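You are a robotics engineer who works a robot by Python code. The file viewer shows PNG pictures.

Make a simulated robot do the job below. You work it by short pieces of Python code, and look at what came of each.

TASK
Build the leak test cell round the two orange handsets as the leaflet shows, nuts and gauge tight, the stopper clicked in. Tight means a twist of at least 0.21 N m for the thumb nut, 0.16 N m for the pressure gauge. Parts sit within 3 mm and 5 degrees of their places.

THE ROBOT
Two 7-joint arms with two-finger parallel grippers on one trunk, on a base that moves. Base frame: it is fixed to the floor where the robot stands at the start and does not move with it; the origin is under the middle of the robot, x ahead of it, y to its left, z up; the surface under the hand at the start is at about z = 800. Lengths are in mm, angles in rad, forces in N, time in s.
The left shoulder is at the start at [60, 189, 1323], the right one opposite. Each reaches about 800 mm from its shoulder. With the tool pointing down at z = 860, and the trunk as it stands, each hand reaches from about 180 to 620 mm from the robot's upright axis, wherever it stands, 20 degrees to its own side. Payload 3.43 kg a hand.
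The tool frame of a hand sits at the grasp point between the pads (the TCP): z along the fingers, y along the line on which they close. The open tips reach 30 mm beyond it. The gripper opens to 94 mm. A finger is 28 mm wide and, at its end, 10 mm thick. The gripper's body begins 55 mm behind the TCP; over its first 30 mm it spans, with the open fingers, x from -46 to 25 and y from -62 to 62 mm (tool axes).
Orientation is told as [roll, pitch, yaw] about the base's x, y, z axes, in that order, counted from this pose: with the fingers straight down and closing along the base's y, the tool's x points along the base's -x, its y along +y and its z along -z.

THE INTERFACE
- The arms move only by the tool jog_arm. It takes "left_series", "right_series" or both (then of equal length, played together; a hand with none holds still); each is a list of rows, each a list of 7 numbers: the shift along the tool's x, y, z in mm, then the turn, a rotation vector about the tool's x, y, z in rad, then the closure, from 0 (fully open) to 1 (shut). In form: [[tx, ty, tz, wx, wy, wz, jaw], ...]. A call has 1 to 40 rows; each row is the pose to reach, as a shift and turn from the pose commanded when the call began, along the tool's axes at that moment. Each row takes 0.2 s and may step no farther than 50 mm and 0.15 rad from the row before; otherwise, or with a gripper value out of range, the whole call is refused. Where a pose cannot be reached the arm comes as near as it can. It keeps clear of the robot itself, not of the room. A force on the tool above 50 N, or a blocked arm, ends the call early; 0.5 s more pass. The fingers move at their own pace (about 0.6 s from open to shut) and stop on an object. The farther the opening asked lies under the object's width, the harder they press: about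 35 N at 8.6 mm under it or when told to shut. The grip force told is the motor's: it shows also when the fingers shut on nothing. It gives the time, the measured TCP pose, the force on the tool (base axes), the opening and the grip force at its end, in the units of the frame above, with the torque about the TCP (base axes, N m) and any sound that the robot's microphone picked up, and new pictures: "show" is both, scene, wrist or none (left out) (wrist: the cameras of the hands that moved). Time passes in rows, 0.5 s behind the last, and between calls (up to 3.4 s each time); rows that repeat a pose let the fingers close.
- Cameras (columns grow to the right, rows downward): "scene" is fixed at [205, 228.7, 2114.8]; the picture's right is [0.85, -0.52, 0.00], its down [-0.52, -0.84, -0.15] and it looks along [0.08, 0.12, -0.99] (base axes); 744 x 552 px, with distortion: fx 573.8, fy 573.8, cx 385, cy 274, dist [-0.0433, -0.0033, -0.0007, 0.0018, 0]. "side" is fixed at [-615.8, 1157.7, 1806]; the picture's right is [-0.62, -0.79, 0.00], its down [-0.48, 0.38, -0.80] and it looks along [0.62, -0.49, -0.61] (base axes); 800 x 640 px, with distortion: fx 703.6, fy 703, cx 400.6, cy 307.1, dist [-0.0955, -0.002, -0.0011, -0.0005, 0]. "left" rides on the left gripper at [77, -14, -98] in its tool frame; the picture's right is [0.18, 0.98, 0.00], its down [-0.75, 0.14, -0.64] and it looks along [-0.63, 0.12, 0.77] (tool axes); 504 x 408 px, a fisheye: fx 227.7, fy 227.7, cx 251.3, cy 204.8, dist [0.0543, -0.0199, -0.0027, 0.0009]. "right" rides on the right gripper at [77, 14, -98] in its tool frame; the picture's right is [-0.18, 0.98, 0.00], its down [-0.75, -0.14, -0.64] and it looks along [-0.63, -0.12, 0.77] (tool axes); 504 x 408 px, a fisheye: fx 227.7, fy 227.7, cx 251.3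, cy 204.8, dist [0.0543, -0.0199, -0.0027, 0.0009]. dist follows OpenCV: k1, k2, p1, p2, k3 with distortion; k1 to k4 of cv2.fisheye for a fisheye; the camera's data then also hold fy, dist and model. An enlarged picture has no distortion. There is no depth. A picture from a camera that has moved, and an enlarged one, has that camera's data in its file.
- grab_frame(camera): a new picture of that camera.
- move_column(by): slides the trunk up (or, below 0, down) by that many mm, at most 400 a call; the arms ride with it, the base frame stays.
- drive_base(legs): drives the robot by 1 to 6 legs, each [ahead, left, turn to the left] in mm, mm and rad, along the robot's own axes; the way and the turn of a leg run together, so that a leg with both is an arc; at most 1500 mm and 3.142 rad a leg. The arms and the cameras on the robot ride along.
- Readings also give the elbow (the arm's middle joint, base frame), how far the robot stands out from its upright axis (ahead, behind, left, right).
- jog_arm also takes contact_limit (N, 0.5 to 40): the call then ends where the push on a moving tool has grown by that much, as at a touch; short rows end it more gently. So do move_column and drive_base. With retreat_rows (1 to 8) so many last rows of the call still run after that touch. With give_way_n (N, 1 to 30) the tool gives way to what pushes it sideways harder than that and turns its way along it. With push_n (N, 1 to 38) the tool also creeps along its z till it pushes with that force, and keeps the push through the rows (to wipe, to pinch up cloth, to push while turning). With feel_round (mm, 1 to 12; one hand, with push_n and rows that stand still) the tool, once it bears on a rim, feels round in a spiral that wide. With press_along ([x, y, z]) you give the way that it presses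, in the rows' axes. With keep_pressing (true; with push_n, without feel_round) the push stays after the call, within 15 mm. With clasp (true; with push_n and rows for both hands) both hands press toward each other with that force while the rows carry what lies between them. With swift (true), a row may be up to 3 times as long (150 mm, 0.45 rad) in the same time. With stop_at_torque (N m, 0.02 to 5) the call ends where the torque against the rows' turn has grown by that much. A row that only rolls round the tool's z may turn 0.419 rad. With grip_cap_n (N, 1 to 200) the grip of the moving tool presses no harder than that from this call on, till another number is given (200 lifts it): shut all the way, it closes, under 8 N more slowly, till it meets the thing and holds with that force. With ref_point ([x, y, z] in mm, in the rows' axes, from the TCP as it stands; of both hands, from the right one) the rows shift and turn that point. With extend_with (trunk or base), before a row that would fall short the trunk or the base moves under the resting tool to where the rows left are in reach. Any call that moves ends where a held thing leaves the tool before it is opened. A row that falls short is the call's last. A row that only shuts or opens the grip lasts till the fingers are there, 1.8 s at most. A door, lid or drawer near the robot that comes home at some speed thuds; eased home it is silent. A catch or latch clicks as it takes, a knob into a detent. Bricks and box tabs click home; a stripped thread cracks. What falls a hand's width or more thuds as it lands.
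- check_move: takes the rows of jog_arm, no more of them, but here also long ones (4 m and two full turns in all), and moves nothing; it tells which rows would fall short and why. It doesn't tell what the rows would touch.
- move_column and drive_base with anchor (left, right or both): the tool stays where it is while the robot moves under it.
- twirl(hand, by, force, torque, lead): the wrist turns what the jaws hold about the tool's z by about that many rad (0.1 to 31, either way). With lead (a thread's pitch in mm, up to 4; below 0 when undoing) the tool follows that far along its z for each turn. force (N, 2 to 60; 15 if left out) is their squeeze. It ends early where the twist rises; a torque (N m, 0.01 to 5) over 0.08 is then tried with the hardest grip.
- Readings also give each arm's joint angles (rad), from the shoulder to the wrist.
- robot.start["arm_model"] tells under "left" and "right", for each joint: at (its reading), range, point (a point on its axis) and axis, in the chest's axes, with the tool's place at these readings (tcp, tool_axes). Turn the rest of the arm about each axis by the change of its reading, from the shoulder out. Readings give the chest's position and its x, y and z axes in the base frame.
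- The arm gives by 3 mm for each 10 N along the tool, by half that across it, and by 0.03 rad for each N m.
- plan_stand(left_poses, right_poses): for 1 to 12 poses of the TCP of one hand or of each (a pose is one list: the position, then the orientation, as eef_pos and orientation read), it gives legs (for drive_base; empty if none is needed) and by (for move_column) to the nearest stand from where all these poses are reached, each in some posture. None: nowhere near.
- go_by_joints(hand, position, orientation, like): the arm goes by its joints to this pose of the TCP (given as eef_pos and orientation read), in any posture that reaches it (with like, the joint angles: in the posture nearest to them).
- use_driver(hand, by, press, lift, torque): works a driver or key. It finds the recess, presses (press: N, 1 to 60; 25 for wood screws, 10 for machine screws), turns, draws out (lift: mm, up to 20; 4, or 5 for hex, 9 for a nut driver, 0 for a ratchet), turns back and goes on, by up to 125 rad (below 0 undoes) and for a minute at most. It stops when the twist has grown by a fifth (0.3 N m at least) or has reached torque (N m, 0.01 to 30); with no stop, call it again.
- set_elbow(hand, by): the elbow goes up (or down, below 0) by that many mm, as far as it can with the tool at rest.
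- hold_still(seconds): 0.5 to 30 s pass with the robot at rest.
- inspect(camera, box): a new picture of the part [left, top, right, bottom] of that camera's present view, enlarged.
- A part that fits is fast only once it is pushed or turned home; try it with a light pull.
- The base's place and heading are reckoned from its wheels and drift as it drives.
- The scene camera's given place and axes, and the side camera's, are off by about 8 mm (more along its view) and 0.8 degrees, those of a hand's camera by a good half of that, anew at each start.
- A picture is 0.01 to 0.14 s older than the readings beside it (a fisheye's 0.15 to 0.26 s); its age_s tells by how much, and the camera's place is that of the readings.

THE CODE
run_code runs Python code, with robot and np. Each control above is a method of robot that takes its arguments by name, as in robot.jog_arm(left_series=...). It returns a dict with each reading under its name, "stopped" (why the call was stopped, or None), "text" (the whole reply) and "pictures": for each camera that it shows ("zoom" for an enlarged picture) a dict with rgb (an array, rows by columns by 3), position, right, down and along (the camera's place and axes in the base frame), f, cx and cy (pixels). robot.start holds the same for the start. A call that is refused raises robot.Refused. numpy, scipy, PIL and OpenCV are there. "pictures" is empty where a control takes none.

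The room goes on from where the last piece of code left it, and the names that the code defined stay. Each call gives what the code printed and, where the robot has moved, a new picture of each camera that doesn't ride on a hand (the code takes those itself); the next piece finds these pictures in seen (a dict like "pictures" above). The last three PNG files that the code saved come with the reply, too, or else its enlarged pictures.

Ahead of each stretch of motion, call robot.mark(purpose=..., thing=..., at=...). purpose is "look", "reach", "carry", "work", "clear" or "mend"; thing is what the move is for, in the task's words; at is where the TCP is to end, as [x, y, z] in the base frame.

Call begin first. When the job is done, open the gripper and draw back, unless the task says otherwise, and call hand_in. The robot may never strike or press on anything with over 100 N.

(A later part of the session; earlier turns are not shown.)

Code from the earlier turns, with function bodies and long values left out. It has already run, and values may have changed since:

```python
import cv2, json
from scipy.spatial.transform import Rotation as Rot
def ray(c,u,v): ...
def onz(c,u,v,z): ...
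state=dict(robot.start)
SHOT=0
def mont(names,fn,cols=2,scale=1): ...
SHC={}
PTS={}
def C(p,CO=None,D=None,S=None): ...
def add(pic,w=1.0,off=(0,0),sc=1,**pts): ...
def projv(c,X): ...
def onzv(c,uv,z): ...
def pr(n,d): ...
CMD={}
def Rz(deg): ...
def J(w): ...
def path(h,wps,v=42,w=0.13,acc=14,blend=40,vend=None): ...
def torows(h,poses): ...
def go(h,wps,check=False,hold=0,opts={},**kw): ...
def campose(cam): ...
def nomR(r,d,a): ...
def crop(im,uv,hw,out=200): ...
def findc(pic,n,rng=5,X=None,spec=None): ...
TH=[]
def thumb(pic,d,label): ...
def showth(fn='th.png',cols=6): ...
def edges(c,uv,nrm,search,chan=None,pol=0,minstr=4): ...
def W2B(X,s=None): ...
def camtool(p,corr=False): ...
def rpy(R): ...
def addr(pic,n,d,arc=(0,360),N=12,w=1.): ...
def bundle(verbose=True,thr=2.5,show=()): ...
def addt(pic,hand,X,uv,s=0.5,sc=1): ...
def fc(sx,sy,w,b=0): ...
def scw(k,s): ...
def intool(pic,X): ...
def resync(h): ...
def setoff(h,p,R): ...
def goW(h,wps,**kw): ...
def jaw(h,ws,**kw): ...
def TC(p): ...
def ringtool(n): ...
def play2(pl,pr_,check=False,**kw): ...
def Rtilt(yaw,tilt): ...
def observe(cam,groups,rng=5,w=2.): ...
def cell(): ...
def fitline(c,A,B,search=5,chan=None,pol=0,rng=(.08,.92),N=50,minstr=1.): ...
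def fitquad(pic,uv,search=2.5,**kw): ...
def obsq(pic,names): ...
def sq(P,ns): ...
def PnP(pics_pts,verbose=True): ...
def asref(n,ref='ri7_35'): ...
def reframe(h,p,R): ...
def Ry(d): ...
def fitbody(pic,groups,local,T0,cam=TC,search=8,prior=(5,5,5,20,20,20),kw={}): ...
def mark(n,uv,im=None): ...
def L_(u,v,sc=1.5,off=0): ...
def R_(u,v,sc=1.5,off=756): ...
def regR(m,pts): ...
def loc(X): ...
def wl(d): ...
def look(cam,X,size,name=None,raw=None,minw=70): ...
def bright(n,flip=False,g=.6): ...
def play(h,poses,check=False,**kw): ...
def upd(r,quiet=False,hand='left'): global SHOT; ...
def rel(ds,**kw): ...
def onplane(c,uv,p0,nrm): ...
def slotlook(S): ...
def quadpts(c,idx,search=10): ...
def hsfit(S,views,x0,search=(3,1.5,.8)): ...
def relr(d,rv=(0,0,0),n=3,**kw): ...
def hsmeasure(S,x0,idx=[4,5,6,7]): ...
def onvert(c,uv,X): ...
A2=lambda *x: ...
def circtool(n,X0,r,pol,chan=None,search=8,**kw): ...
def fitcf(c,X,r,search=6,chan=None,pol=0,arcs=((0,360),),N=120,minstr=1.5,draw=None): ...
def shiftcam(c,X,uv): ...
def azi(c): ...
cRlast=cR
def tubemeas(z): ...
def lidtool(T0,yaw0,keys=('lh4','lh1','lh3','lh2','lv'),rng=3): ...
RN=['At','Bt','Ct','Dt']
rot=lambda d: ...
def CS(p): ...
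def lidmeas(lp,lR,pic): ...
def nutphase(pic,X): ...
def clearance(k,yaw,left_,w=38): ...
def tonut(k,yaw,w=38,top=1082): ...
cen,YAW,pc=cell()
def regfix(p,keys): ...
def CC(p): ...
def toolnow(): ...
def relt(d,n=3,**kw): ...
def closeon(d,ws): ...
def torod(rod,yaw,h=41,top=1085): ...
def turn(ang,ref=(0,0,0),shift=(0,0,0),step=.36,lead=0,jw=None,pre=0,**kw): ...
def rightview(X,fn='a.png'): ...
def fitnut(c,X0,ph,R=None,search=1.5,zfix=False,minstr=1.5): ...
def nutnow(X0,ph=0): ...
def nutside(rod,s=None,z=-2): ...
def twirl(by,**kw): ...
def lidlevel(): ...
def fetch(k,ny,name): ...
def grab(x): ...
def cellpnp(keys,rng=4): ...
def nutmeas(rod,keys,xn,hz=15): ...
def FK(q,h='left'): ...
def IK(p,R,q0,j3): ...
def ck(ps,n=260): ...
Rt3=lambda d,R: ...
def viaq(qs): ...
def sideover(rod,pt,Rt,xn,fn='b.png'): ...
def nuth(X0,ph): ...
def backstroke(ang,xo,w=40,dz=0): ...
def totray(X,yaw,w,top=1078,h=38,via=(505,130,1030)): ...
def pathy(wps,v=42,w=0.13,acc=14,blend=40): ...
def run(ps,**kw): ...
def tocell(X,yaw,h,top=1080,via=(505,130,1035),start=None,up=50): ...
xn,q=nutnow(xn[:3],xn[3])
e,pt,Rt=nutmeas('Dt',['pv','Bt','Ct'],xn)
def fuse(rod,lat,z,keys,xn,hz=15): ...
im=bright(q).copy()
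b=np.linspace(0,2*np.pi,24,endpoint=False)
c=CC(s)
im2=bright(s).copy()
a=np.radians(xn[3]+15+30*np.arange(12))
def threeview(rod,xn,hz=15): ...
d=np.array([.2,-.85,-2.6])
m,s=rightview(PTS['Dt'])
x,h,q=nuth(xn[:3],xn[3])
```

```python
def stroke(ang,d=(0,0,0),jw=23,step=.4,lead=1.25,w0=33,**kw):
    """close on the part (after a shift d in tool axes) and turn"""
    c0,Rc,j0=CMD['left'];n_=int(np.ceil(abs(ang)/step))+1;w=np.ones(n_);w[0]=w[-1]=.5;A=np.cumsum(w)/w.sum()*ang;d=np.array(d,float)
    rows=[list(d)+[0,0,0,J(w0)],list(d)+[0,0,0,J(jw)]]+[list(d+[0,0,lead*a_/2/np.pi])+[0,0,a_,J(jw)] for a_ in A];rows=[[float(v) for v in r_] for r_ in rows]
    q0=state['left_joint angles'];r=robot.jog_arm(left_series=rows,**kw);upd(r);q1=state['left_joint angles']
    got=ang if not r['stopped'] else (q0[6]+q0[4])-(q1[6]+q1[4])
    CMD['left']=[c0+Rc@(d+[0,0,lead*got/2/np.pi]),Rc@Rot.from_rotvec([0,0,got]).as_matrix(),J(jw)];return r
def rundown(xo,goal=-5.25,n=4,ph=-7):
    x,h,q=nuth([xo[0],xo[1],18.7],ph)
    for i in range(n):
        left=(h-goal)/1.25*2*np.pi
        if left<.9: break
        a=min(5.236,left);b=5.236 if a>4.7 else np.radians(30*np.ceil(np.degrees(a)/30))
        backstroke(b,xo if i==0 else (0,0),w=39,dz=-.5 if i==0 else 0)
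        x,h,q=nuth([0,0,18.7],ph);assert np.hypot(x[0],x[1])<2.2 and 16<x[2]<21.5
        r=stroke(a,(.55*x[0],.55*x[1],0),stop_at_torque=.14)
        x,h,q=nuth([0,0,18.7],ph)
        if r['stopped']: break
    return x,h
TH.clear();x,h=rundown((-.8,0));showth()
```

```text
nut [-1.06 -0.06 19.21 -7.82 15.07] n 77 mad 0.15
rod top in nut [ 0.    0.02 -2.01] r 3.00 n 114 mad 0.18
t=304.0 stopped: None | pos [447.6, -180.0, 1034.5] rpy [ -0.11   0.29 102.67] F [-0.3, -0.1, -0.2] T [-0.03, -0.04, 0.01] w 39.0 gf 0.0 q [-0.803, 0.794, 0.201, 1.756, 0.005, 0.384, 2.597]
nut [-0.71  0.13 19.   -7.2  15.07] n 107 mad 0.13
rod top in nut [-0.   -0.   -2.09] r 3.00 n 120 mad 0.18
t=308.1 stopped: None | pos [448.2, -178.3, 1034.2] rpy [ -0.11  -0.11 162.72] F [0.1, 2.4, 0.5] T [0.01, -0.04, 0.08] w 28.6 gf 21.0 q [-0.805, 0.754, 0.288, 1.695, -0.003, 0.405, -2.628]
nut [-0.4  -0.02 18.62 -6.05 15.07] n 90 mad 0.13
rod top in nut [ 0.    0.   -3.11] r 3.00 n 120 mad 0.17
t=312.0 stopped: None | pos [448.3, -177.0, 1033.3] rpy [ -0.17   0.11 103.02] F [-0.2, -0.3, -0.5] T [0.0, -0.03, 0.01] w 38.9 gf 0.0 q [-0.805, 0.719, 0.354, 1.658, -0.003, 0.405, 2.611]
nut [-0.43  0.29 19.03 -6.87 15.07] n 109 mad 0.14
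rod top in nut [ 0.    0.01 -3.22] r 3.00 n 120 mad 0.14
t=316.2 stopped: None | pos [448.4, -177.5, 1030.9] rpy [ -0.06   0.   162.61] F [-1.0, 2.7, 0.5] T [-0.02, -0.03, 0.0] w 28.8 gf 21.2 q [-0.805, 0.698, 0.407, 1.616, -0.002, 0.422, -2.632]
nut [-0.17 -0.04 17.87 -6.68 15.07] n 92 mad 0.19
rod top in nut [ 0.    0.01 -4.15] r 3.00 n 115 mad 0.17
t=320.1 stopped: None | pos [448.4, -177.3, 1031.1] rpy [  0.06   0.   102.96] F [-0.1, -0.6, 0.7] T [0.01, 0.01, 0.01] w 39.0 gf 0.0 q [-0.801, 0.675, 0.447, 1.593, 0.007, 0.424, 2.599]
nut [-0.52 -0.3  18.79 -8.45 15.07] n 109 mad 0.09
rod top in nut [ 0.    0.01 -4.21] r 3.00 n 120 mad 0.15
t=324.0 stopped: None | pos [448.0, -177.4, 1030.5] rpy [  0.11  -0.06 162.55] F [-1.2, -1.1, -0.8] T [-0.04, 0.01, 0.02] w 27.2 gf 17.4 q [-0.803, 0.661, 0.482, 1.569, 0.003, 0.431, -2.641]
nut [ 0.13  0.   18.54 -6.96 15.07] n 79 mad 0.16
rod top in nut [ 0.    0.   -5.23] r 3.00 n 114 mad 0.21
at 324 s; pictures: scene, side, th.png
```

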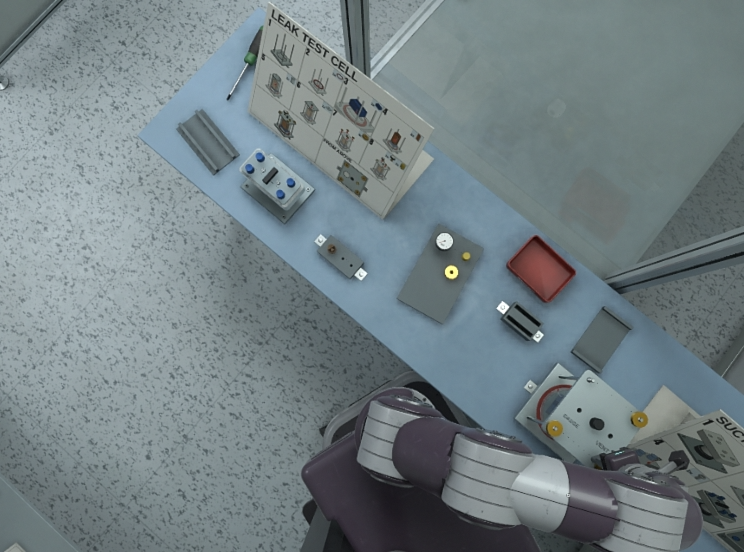

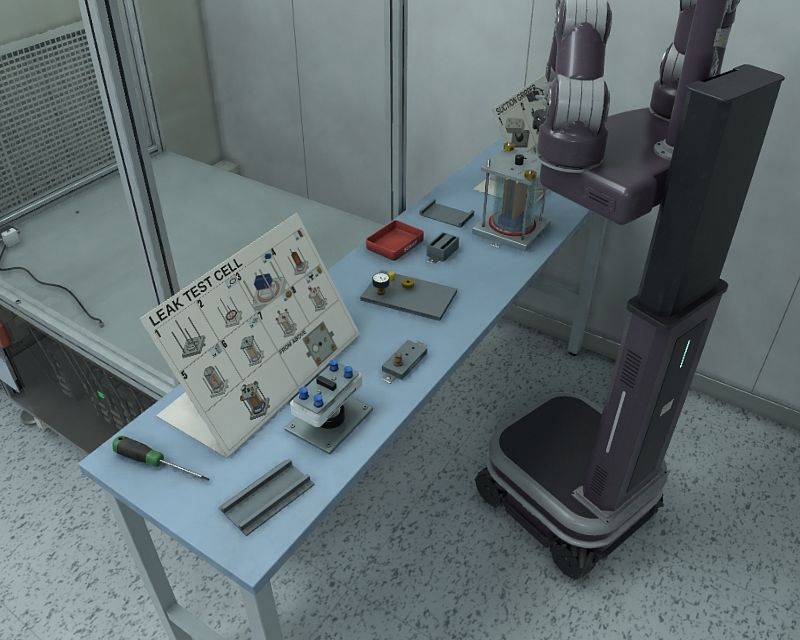

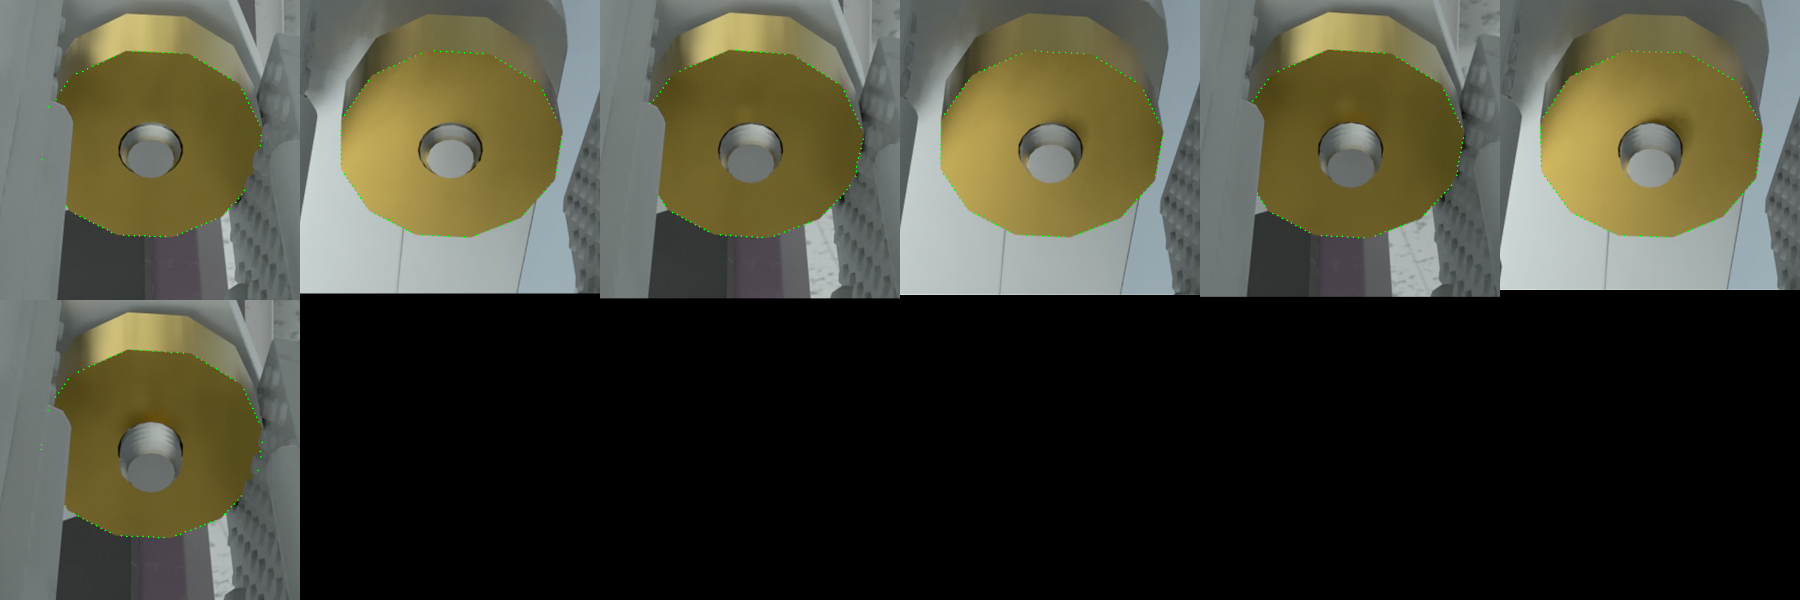

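```python
TH.clear();pt,Rt=toolnow();print(CMD['left'][0],rpy(CMD['left'][1]),PTS['Dt']+[0,0,h]-Rt@x[:3],rpy(Rt))
reframe('left',PTS['Dt']+[0,0,h+18.7],CMD['left'][1])
robot.mark(purpose='clear',thing='thumb nut',at=[float(v) for v in CMD['left'][0]])
r=jaw('left',[39])
ps=totray(PTS['n1'],-10,39,top=1075);print(np.round([np.r_[p[0],rpy(p[1])[2]] for p in ps]))
robot.mark(purpose='reach',thing='thumb nut',at=[float(v) for v in PTS['n1']+[0,0,19]])
r=run(ps);pt,Rt=toolnow();x,q=nutnow(Rt.T@(PTS['n1']-pt),-7);print('rpy',rpy(Rt));showth()
```

```text
[ 448.45 -175.16 1031.45] [  0.   0. 163.] [ 449.63 -175.86 1031.83] [  0.06  -0.22 163.02]
t=324.7 stopped: None | pos [448.5, -177.5, 1031.0] rpy [  0.11  -0.06 162.55] F [0.2, 0.3, -0.2] T [0.04, 0.05, 0.0] w 39.4 gf 0.1 q [-0.803, 0.661, 0.48, 1.567, 0.002, 0.435, -2.641]
    {'left_mean force': [-0.27, -0.27, -0.55]}
[[ 450. -176. 1041.  163.]
 [ 450. -175. 1064.  163.]
 [ 455. -158. 1075.  169.]
 [ 461. -137. 1075.  176.]
 [ 467. -116. 1075. -176.]
 [ 473.  -95. 1075. -169.]
 [ 479.  -74. 1075. -162.]
 [ 485.  -53. 1075. -155.]
 [ 491.  -32. 1075. -148.]
 [ 497.  -11. 1075. -140.]
 [ 502.    9. 1073. -133.]
 [ 504.   28. 1069. -126.]
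 [ 505.   46. 1063. -119.]
 [ 505.   64. 1056. -112.]
 [ 505.   82. 1049. -104.]
 [ 505.   99. 1042.  -97.]
 [ 504.  117. 1034.  -90.]
 [ 501.  134. 1026.  -83.]
 [ 497.  150. 1016.  -76.]
 [ 491.  166. 1006.  -68.]
 [ 485.  182.  995.  -61.]
 [ 479.  198.  985.  -54.]
 [ 473.  214.  974.  -47.]
 [ 467.  230.  964.  -40.]
 [ 461.  245.  953.  -33.]
 [ 455.  261.  942.  -25.]
 [ 449.  277.  932.  -18.]
 [ 444.  292.  913.  -12.]
 [ 443.  295.  886.  -10.]
 [ 443.  295.  870.  -10.]
 [ 443.  295.  865.  -10.]]
31 rows left hand would fall short: row 28, 29, 30, 31 (row 28: joint 5, 7 at its end (1 is at the shoulder); short by 6.0 mm and 1.187 rad; another posture of the arm reaches the last pose; with extend_with the robot looks for a place from which the rows are in reach
Traceback (most recent call last):
  File "code120", line 7, in <module>
    r=run(ps);pt,Rt=toolnow();x,q=nutnow(Rt.T@(PTS['n1']-pt),-7);print('rpy',rpy(Rt));showth()
  File "code110", line 27, in run
    ok,t=ck(ps);print(len(ps),'rows',t);assert ok
                                               ^^
AssertionError
at 325 s; pictures: scene, side
```

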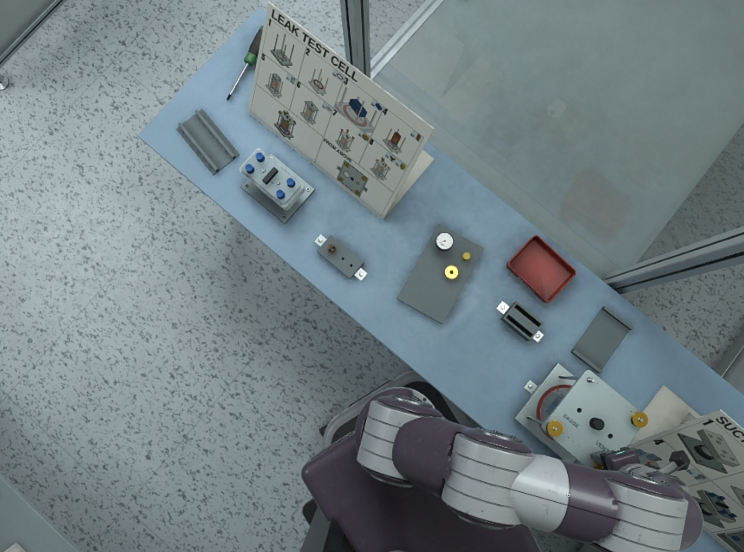

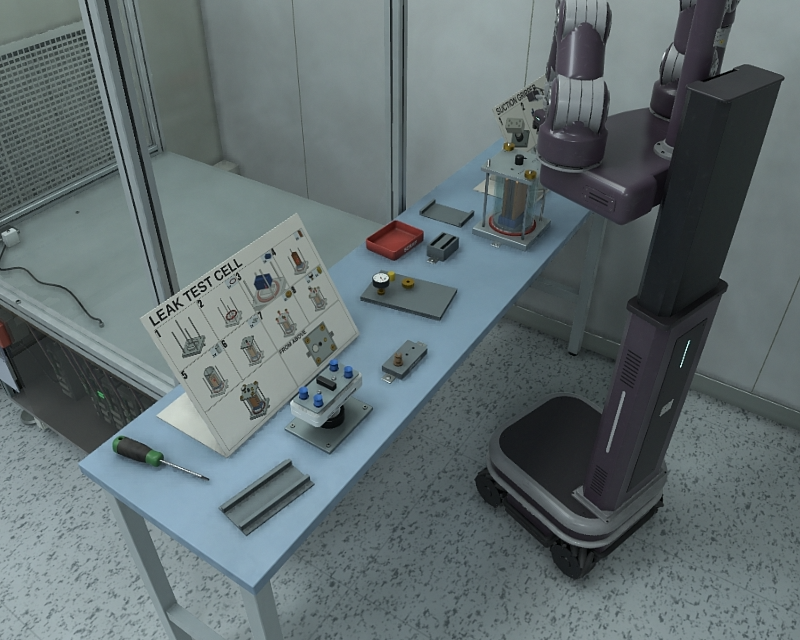

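```python
def torows(h,poses):
    p0,R0_,_=CMD[h];out=[];prev=np.zeros(3)
    for p,R,j in poses:
        v=Rot.from_matrix(R0_.T@R).as_rotvec();n=np.linalg.norm(v)
        if n>1e-6:
            v2=v*(n-2*np.pi)/n
            if np.linalg.norm(v2-prev)<np.linalg.norm(v-prev): v=v2
        prev=v;out.append([float(a) for a in np.r_[R0_.T@(p-p0),v,j]])
    return out
r=run(ps);pt,Rt=toolnow();x,q=nutnow(Rt.T@(PTS['n1']-pt),-7);print('rpy',rpy(Rt));showth()
```

```text
31 rows every row is in reach
t=331.3 stopped: None | pos [443.8, 292.8, 863.7] rpy [ -0.11   0.06 -10.49] F [0.4, -0.7, -0.5] T [0.01, 0.03, 0.03] w 39.4 gf 0.1 q [0.592, 0.998, 0.703, 1.424, 0.127, 0.017, -0.895]
["left joints allow a turn about the tool's z of: [5.061, -6.283]"]
nut [-1.2   0.74 37.56 -6.89 15.07] n 110 mad 0.10
rpy [ -0.08  -0.11 -10.06]
at 331 s; pictures: scene, side, th.png
```

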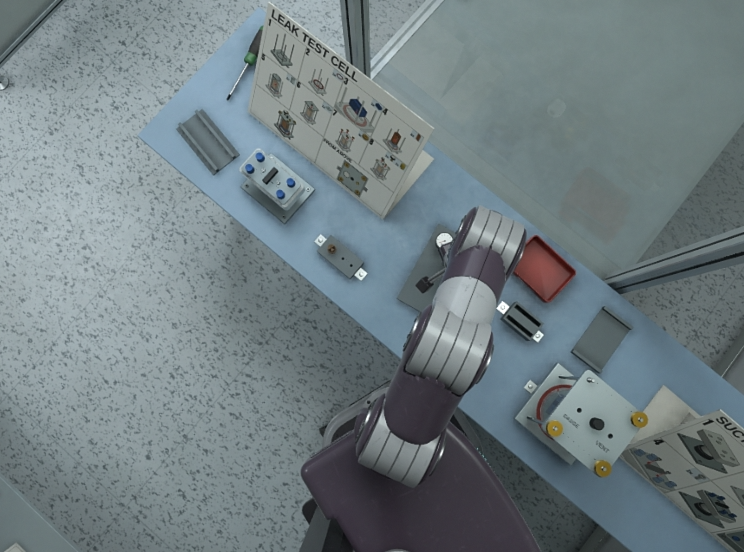

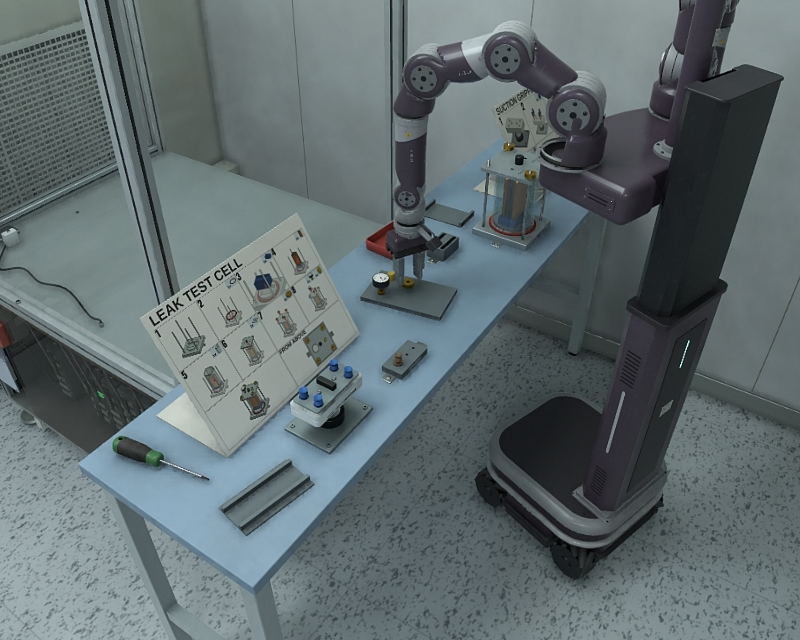

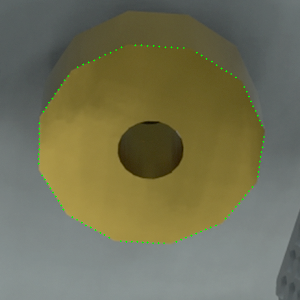

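```python
TH.clear()
xn=grab(x);pt,Rt=toolnow()
g1=look('left',PTS['g']-[0,0,20],60,minw=36);s1=look('left',PTS['st']-[0,0,8],40,minw=36);g2=look('side',PTS['g']-[0,0,20],50,minw=30)
mont([g1,s1,g2],'b.png',3);print(g1,s1,g2)
reframe('left',PTS['n1']-Rt@xn[:3],CMD['left'][1])
yw=127;T=PTS['At']-Rz(yw)@np.r_[xn[:2],0]
ps=tocell(T,yw,xn[2]+15+8,top=1076,via=(505,130,1030));print(np.round([np.r_[p[0],rpy(p[1])[2]] for p in ps][-8:]))
robot.mark(purpose='carry',thing='thumb nut',at=[float(v) for v in T+[0,0,xn[2]+15]])
r=run(ps);xn,q=nutnow(xn[:3],xn[3]);e,pt,Rt=nutmeas('At',['Ct','pg','pv'],xn)
```

```text
t=332.6 stopped: None | pos [446.1, 295.5, 846.4] rpy [ -0.11   0.06 -10.49] F [0.4, 1.1, 0.2] T [-0.01, -0.01, 0.02] w 39.4 gf 0.0 q [0.593, 1.061, 0.709, 1.353, 0.131, 0.019, -0.901]
nut [-0.27 -0.72 18.81 -6.96 15.07] n 108 mad 0.13
t=334.7 stopped: None | pos [443.8, 293.6, 845.8] rpy [ -0.23   0.17 -10.49] F [-0.4, -0.2, 0.4] T [-0.04, -0.01, -0.01] w 29.0 gf 21.3 q [0.59, 1.068, 0.696, 1.363, 0.124, 0.017, -0.892]
    {'left_mean force': [-0.14, -0.19, 0.08]}
nut [-0.4  -0.01 18.73 -7.   15.07] n 92 mad 0.17
le90_272 le90_273 si90_274
[[ 515.   41. 1056.   94.]
 [ 517.   25. 1060.  101.]
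 [ 519.   10. 1064.  108.]
 [ 521.   -5. 1069.  115.]
 [ 522.  -17. 1072.  121.]
 [ 523.  -26. 1075.  125.]
 [ 524.  -30. 1065.  127.]
 [ 524.  -30. 1060.  127.]]
24 rows every row is in reach
t=340.1 stopped: None | pos [524.1, -32.6, 1060.6] rpy [  0.34  -0.17 126.74] F [0.1, 0.2, -1.1] T [-0.01, 0.02, -0.01] w 29.0 gf 21.3 q [-0.382, 0.909, -0.222, 2.086, 0.01, 0.37, 2.59]
["left joints allow a turn about the tool's z of: [5.585, -0.349]"]
nut [-0.43 -0.   18.84 -7.05 15.07] n 89 mad 0.17
Ct n 64 D 6.00 mad 0.47 
pg n 99 D 9.51 mad 0.06 
pv n 80 D 9.90 mad 0.05 
pnp [ 1.1  -0.18  1.59  2.47  7.55  8.29] res [  5.2   17.77  -0.41 -12.61  -1.46   0.15]
tool [ 2.58 -1.13 43.85] [  0.51  -0.51 127.59] tip [ 2.05 -0.54 10.02] target in tool [-1.53  1.66 43.88]
expected px offset in right view 34.61230600011953 -200.3617329968347 right= [ 0.64 -0.77]
at 340 s; pictures: scene, side, a.png, th.png
```

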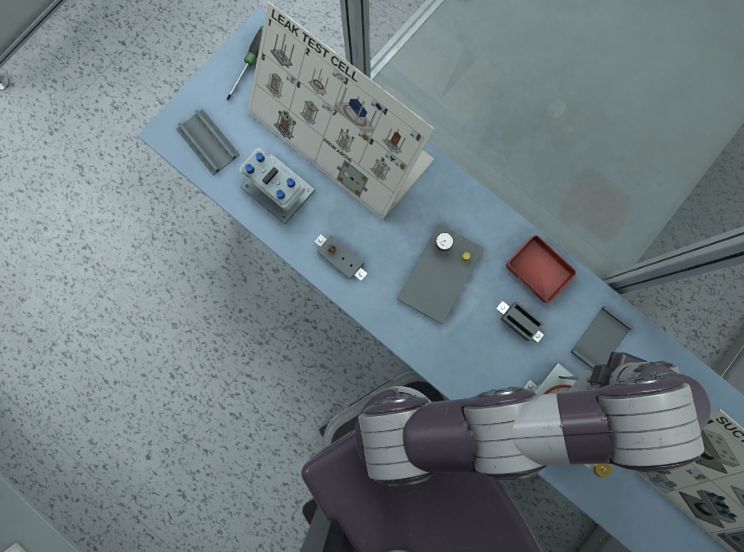

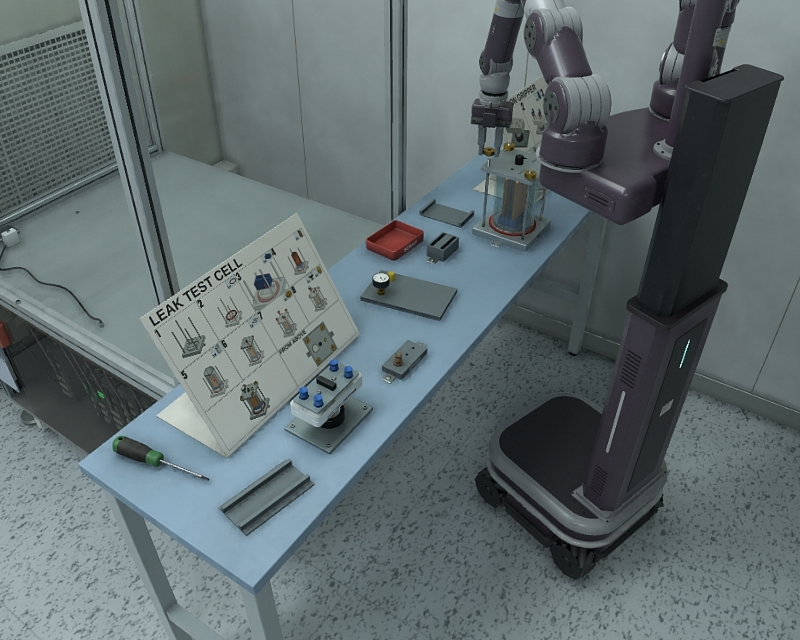

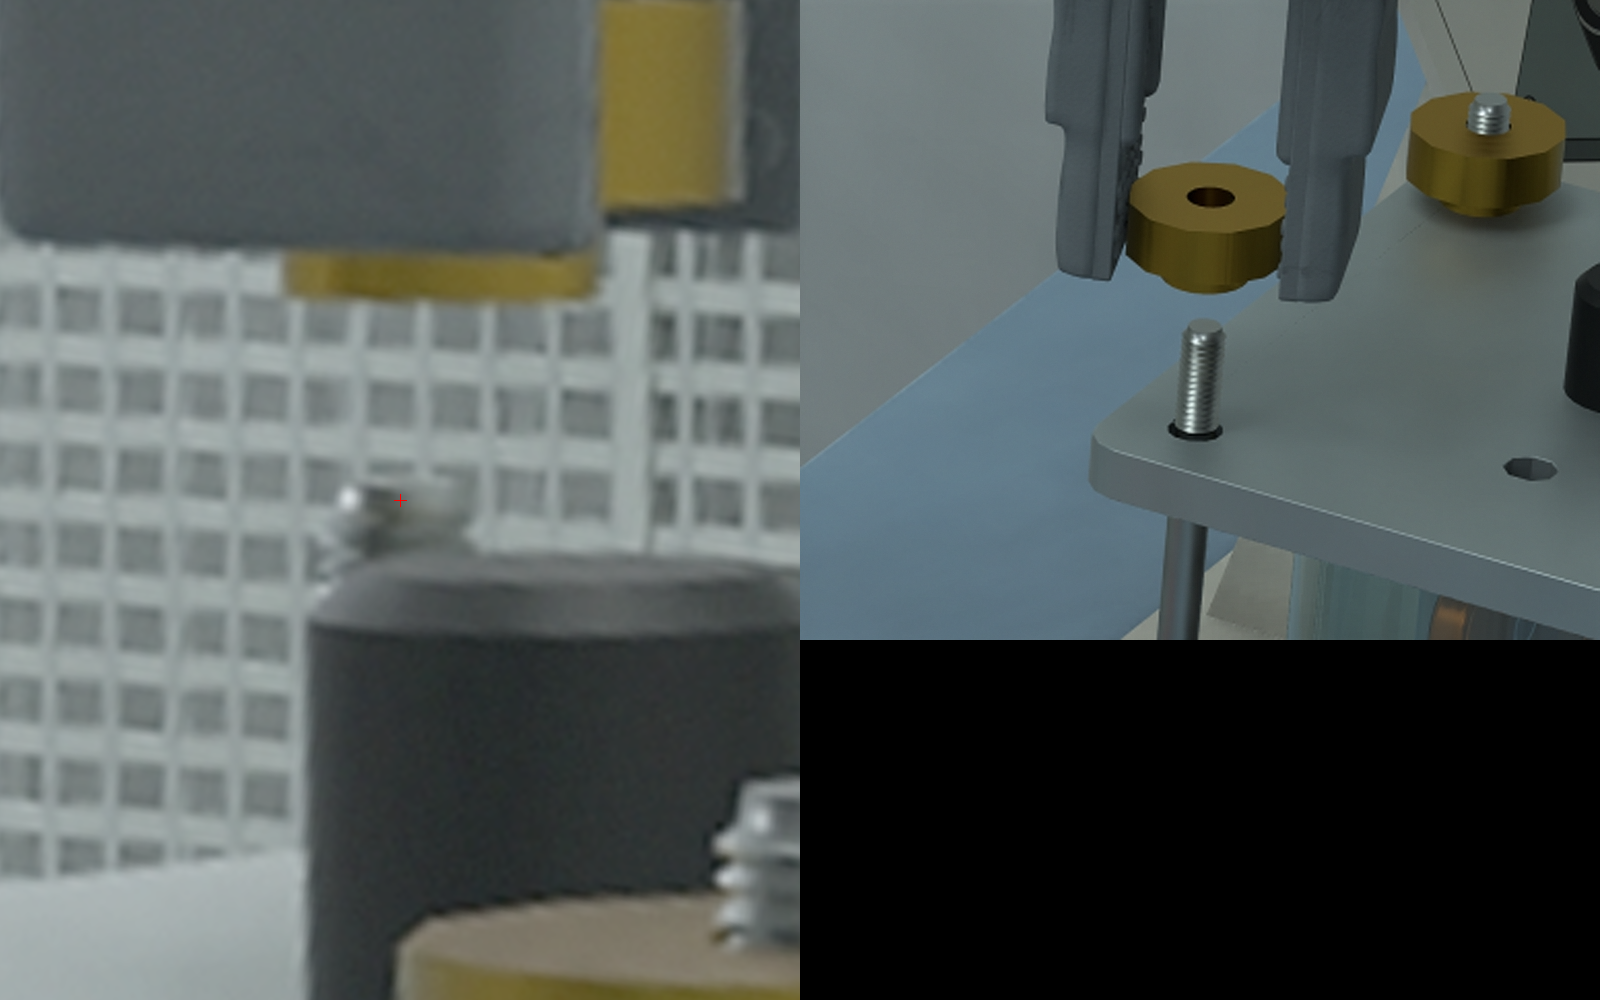

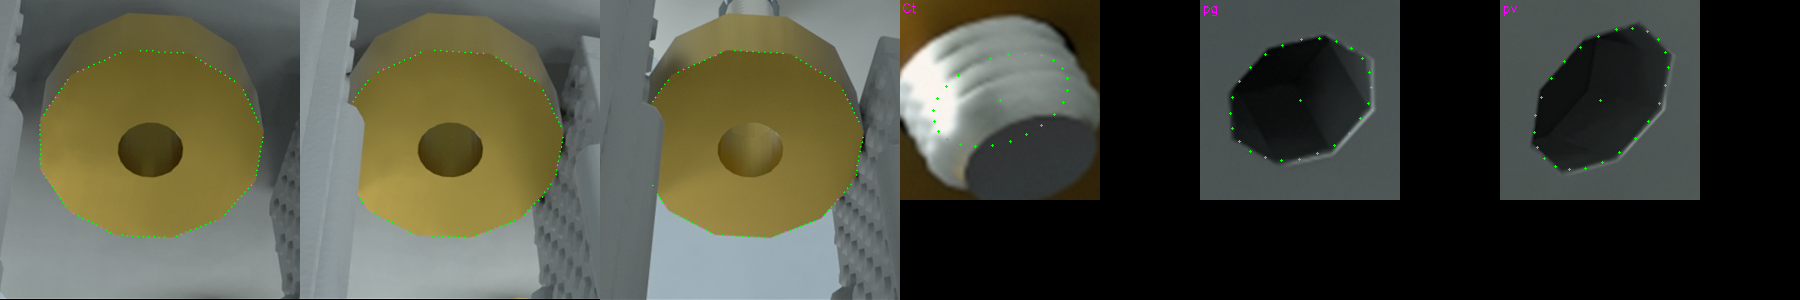

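```python
def sidenut(rod,z,lat):
    X=PTS[rod];s=look('side',X+[0,0,z+8],30,minw=24);c=CS(s);x=fitnut(c,X+[0,0,z+15],0,zfix=True)
    o,dv=ray(c,*projv(c,x[:3])[0]);w=np.cross(X-cRlast['position'],[0,0,1]);w/=np.linalg.norm(w)
    pt,Rt=toolnow();lean=Rt@[0,0,15.];lean[2]=0
    print('by z  ',Ry(YAW).T@(x[:3]+lean-X)-[0,0,15],'lat',(x[:3]+lean-X)@w)
    if lat is not None:
        t=(lat-(o+lean-X)@w)/(dv@w);e=Ry(YAW).T@(o+t*dv+lean-X)-[0,0,15];print('by lat',e);return e
SHC.pop(('left',SHOT),None);TH.clear()
e=sidenut('At',9.3,2.05);e2,pt,Rt=nutmeas('At',['pg','pv','Ct'],xn)
assert np.linalg.norm(e-e2)<1.5
d=np.array([-.8*e[0],-.8*e[1],-7.6])
r=rel([d*np.array([.8,.8,.45]),d*np.array([1,1,.85]),d])
e2,pt,Rt=nutmeas('At',['pg','pv','Ct'],xn);sidenut('At',e2[2],None)
```

```text
nut [ 524.84  -29.54 1042.83  -16.65   14.92] n 93 mad 0.30
by z   [ 1.15 -0.54  9.3 ] lat 1.1546194046544838
by lat [ 1.55 -1.38  8.87]
pg n 98 D 9.36 mad 0.07 
pv n 84 D 9.34 mad 0.05 
Ct n 60 D 6.00 mad 0.10 
pnp [ 0.76 -0.8  -0.05  0.28  2.22  0.2 ] res [ 0.05 -2.62 -0.5   0.27  0.5   1.78]
tool [ 2.07 -1.63 42.21] [  0.34  -0.23 127.13] tip [ 1.7  -1.16  8.38] target in tool [-2.04  1.18 42.23]
expected px offset in right view 39.521362363206364 -167.54272711407793 right= [ 0.64 -0.77]
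t=341.5 stopped: None | pos [522.6, -29.5, 1052.9] rpy [  0.23   0.17 126.74] F [-0.1, -0.3, -1.5] T [-0.02, -0.02, 0.0] w 29.0 gf 21.2 q [-0.379, 0.92, -0.209, 2.094, 0.016, 0.335, 2.581]
pg n 100 D 9.42 mad 0.06 
pv n 83 D 9.36 mad 0.05 
Ct n 63 D 6.00 mad 0.13 
pnp [ 2.09 -0.82 -0.46  0.08  1.06  1.04] res [ 0.23 -2.15 -0.54  0.16  0.37  1.59]
tool [ 1.18 -0.46 34.26] [  0.27   0.07 127.11] tip [ 0.91 -0.15  0.42] target in tool [-0.86  0.81 34.26]
expected px offset in right view 13.854011392752636 -8.38471790527592 right= [ 0.64 -0.77]
nut [ 523.75  -28.94 1033.95  -15.98   15.05] n 96 mad 0.34
by z   [0.31 0.31 0.42] lat -0.04048802367265278
at 342 s; pictures: scene, side, a.png, th.png
```

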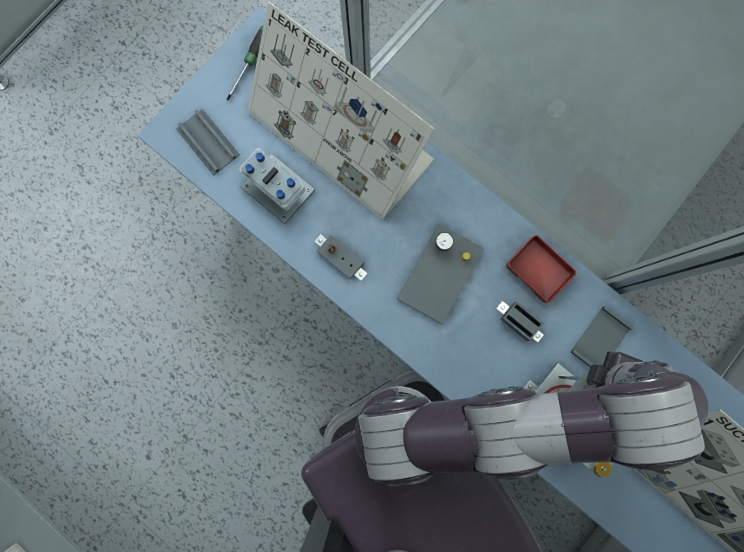

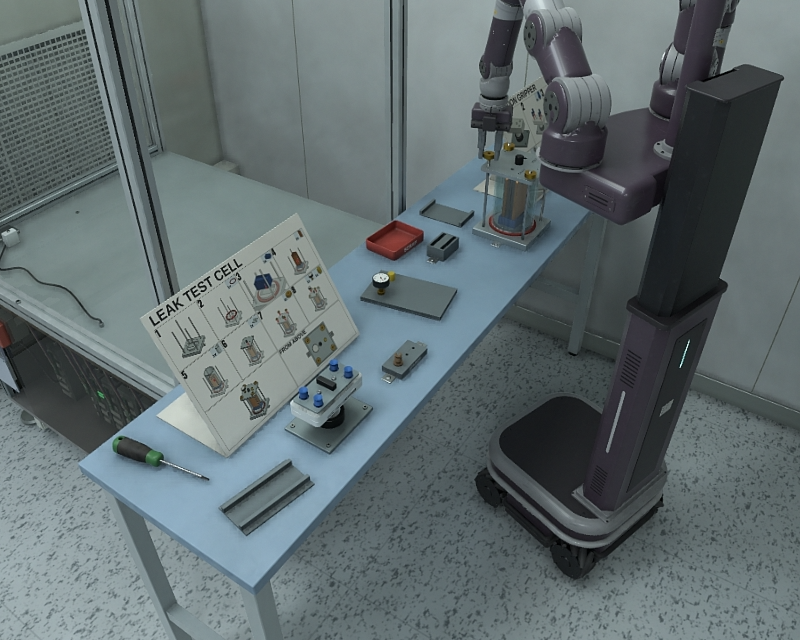

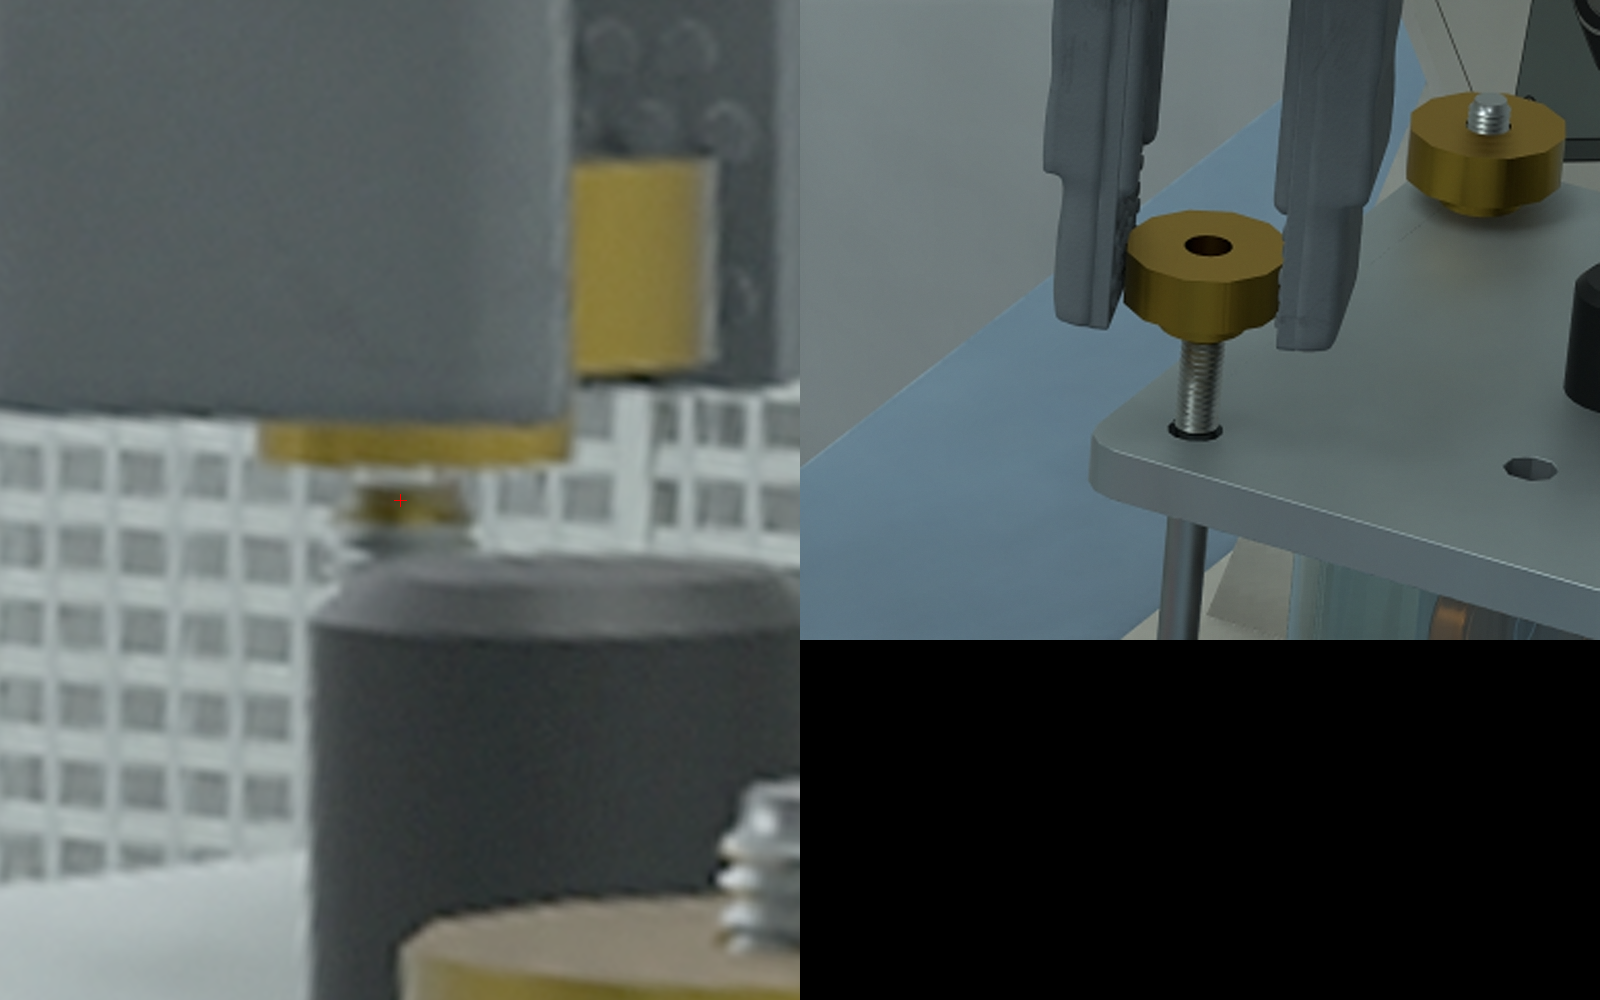

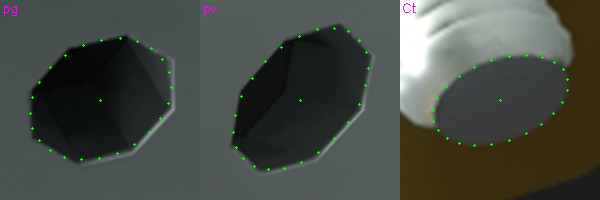

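```python
TH.clear()
robot.mark(purpose='work',thing='thumb nut',at=[float(v) for v in PTS['At']+[0,0,14]])
r=turn(5.236,ref=(xn[0],0,0),shift=(-.45,.25,0),step=.34,pre=2,push_n=4,stop_at_torque=.12)
x,h,q=nuth(xn[:3],xn[3]);m,s=rightview(PTS['At'])
assert not r['stopped'] and state['left_eef_pos'][2]<1039 and h<-1.6
x,h=rundown((xn[0],0));lidlevel();showth()
```

```text
t=345.8 stopped: None | pos [523.1, -31.6, 1035.5] rpy [   0.29    0.23 -173.49] F [2.2, -3.7, -0.7] T [-0.06, -0.01, -0.03] w 28.1 gf 18.5 q [-0.38, 0.867, -0.014, 1.983, 0.014, 0.298, -2.653]
nut [ -0.9   -0.04  19.01 -15.46  15.07] n 89 mad 0.14
rod top in nut [ 0.    0.01 -1.61] r 3.00 n 119 mad 0.20
nut [ -0.9   -0.05  19.01 -15.43  15.07] n 88 mad 0.13
rod top in nut [ 0.    0.01 -1.62] r 3.00 n 119 mad 0.18
t=350.1 stopped: None | pos [522.4, -29.3, 1036.0] rpy [  0.34  -0.11 126.91] F [-0.9, -0.4, -0.6] T [0.01, 0.02, 0.01] w 38.6 gf 0.2 q [-0.379, 0.801, 0.119, 1.902, 0.007, 0.319, 2.595]
nut [  1.52  -0.08  19.14 -19.12  15.07] n 109 mad 0.13
rod top in nut [ 0.    0.   -1.67] r 3.00 n 118 mad 0.19
t=354.1 stopped: None | pos [522.4, -30.8, 1034.5] rpy [   0.11   -0.17 -173.43] F [0.0, -2.7, 0.0] T [-0.08, -0.02, 0.04] w 27.3 gf 16.7 q [-0.38, 0.745, 0.234, 1.831, 0.014, 0.332, -2.653]
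nut [-0.31  0.08 19.66 -7.93 15.07] n 85 mad 0.13
rod top in nut [-0.   -0.01 -2.75] r 3.00 n 120 mad 0.19
t=358.0 stopped: None | pos [523.7, -30.5, 1034.2] rpy [  0.29  -0.17 127.14] F [0.2, -0.5, 0.2] T [0.0, -0.01, 0.0] w 39.0 gf 0.1 q [-0.379, 0.709, 0.305, 1.784, 0.014, 0.346, 2.592]
nut [ 0.73  0.06 19.4  -8.47 15.07] n 109 mad 0.27
rod top in nut [ 0.    0.01 -2.76] r 3.00 n 118 mad 0.19
t=362.3 stopped: None | pos [523.0, -32.0, 1034.1] rpy [   0.23   -0.23 -173.21] F [-3.2, -4.1, 0.6] T [0.0, 0.1, 0.04] w 28.7 gf 20.6 q [-0.38, 0.67, 0.386, 1.735, 0.019, 0.349, -2.656]
nut [ 0.13  0.07 19.21 -5.48 15.07] n 85 mad 0.18
rod top in nut [-0.   -0.   -3.84] r 3.00 n 118 mad 0.18
t=367.0 stopped: None | pos [521.9, -31.4, 1035.1] rpy [ -0.06  -0.11 127.14] F [-1.0, -0.3, 0.1] T [-0.01, 0.01, -0.02] w 38.8 gf 0.0 q [-0.384, 0.644, 0.429, 1.709, 0.0, 0.36, 2.608]
nut [ 0.74 -0.22 19.28 -5.45 15.07] n 109 mad 0.10
rod top in nut [-0.   -0.01 -3.78] r 3.00 n 109 mad 0.20
t=371.3 stopped: None | pos [523.6, -31.9, 1032.6] rpy [   0.06   -0.29 -173.43] F [-1.5, -2.4, -0.3] T [-0.03, -0.01, 0.03] w 28.6 gf 20.7 q [-0.382, 0.625, 0.48, 1.667, 0.009, 0.374, -2.648]
nut [-0.38  0.05 19.44 -6.81 15.07] n 92 mad 0.18
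rod top in nut [ 0.    0.   -4.87] r 3.00 n 120 mad 0.24
t=373.4 stopped: None | pos [523.1, -32.2, 1033.0] rpy [ -0.06   0.   -53.17] F [-0.5, -0.3, 0.6] T [0.04, 0.02, -0.01] w 39.0 gf 0.0 q [-0.386, 0.618, 0.492, 1.66, 0.002, 0.37, -0.538]
nut [-0.1   0.35 19.2  -6.9  15.07] n 110 mad 0.11
rod top in nut [-0.   -0.   -4.86] r 3.00 n 120 mad 0.16
t=375.9 stopped: None | pos [523.0, -31.9, 1031.9] rpy [  -0.17    0.06 -162.03] F [-3.1, -1.0, 0.5] T [-0.04, -0.06, 0.02] w 27.5 gf 17.9 q [-0.384, 0.616, 0.504, 1.649, -0.002, 0.374, -2.435]
nut [-0.53 -0.01 18.58 -6.6  15.07] n 85 mad 0.12
rod top in nut [-0.   -0.01 -5.2 ] r 3.00 n 119 mad 0.15
lid rise at {'pg': (-0.02, 120), 'pv': (-0.02, 100)}
at 376 s; pictures: scene, side, a.png, th.png
```

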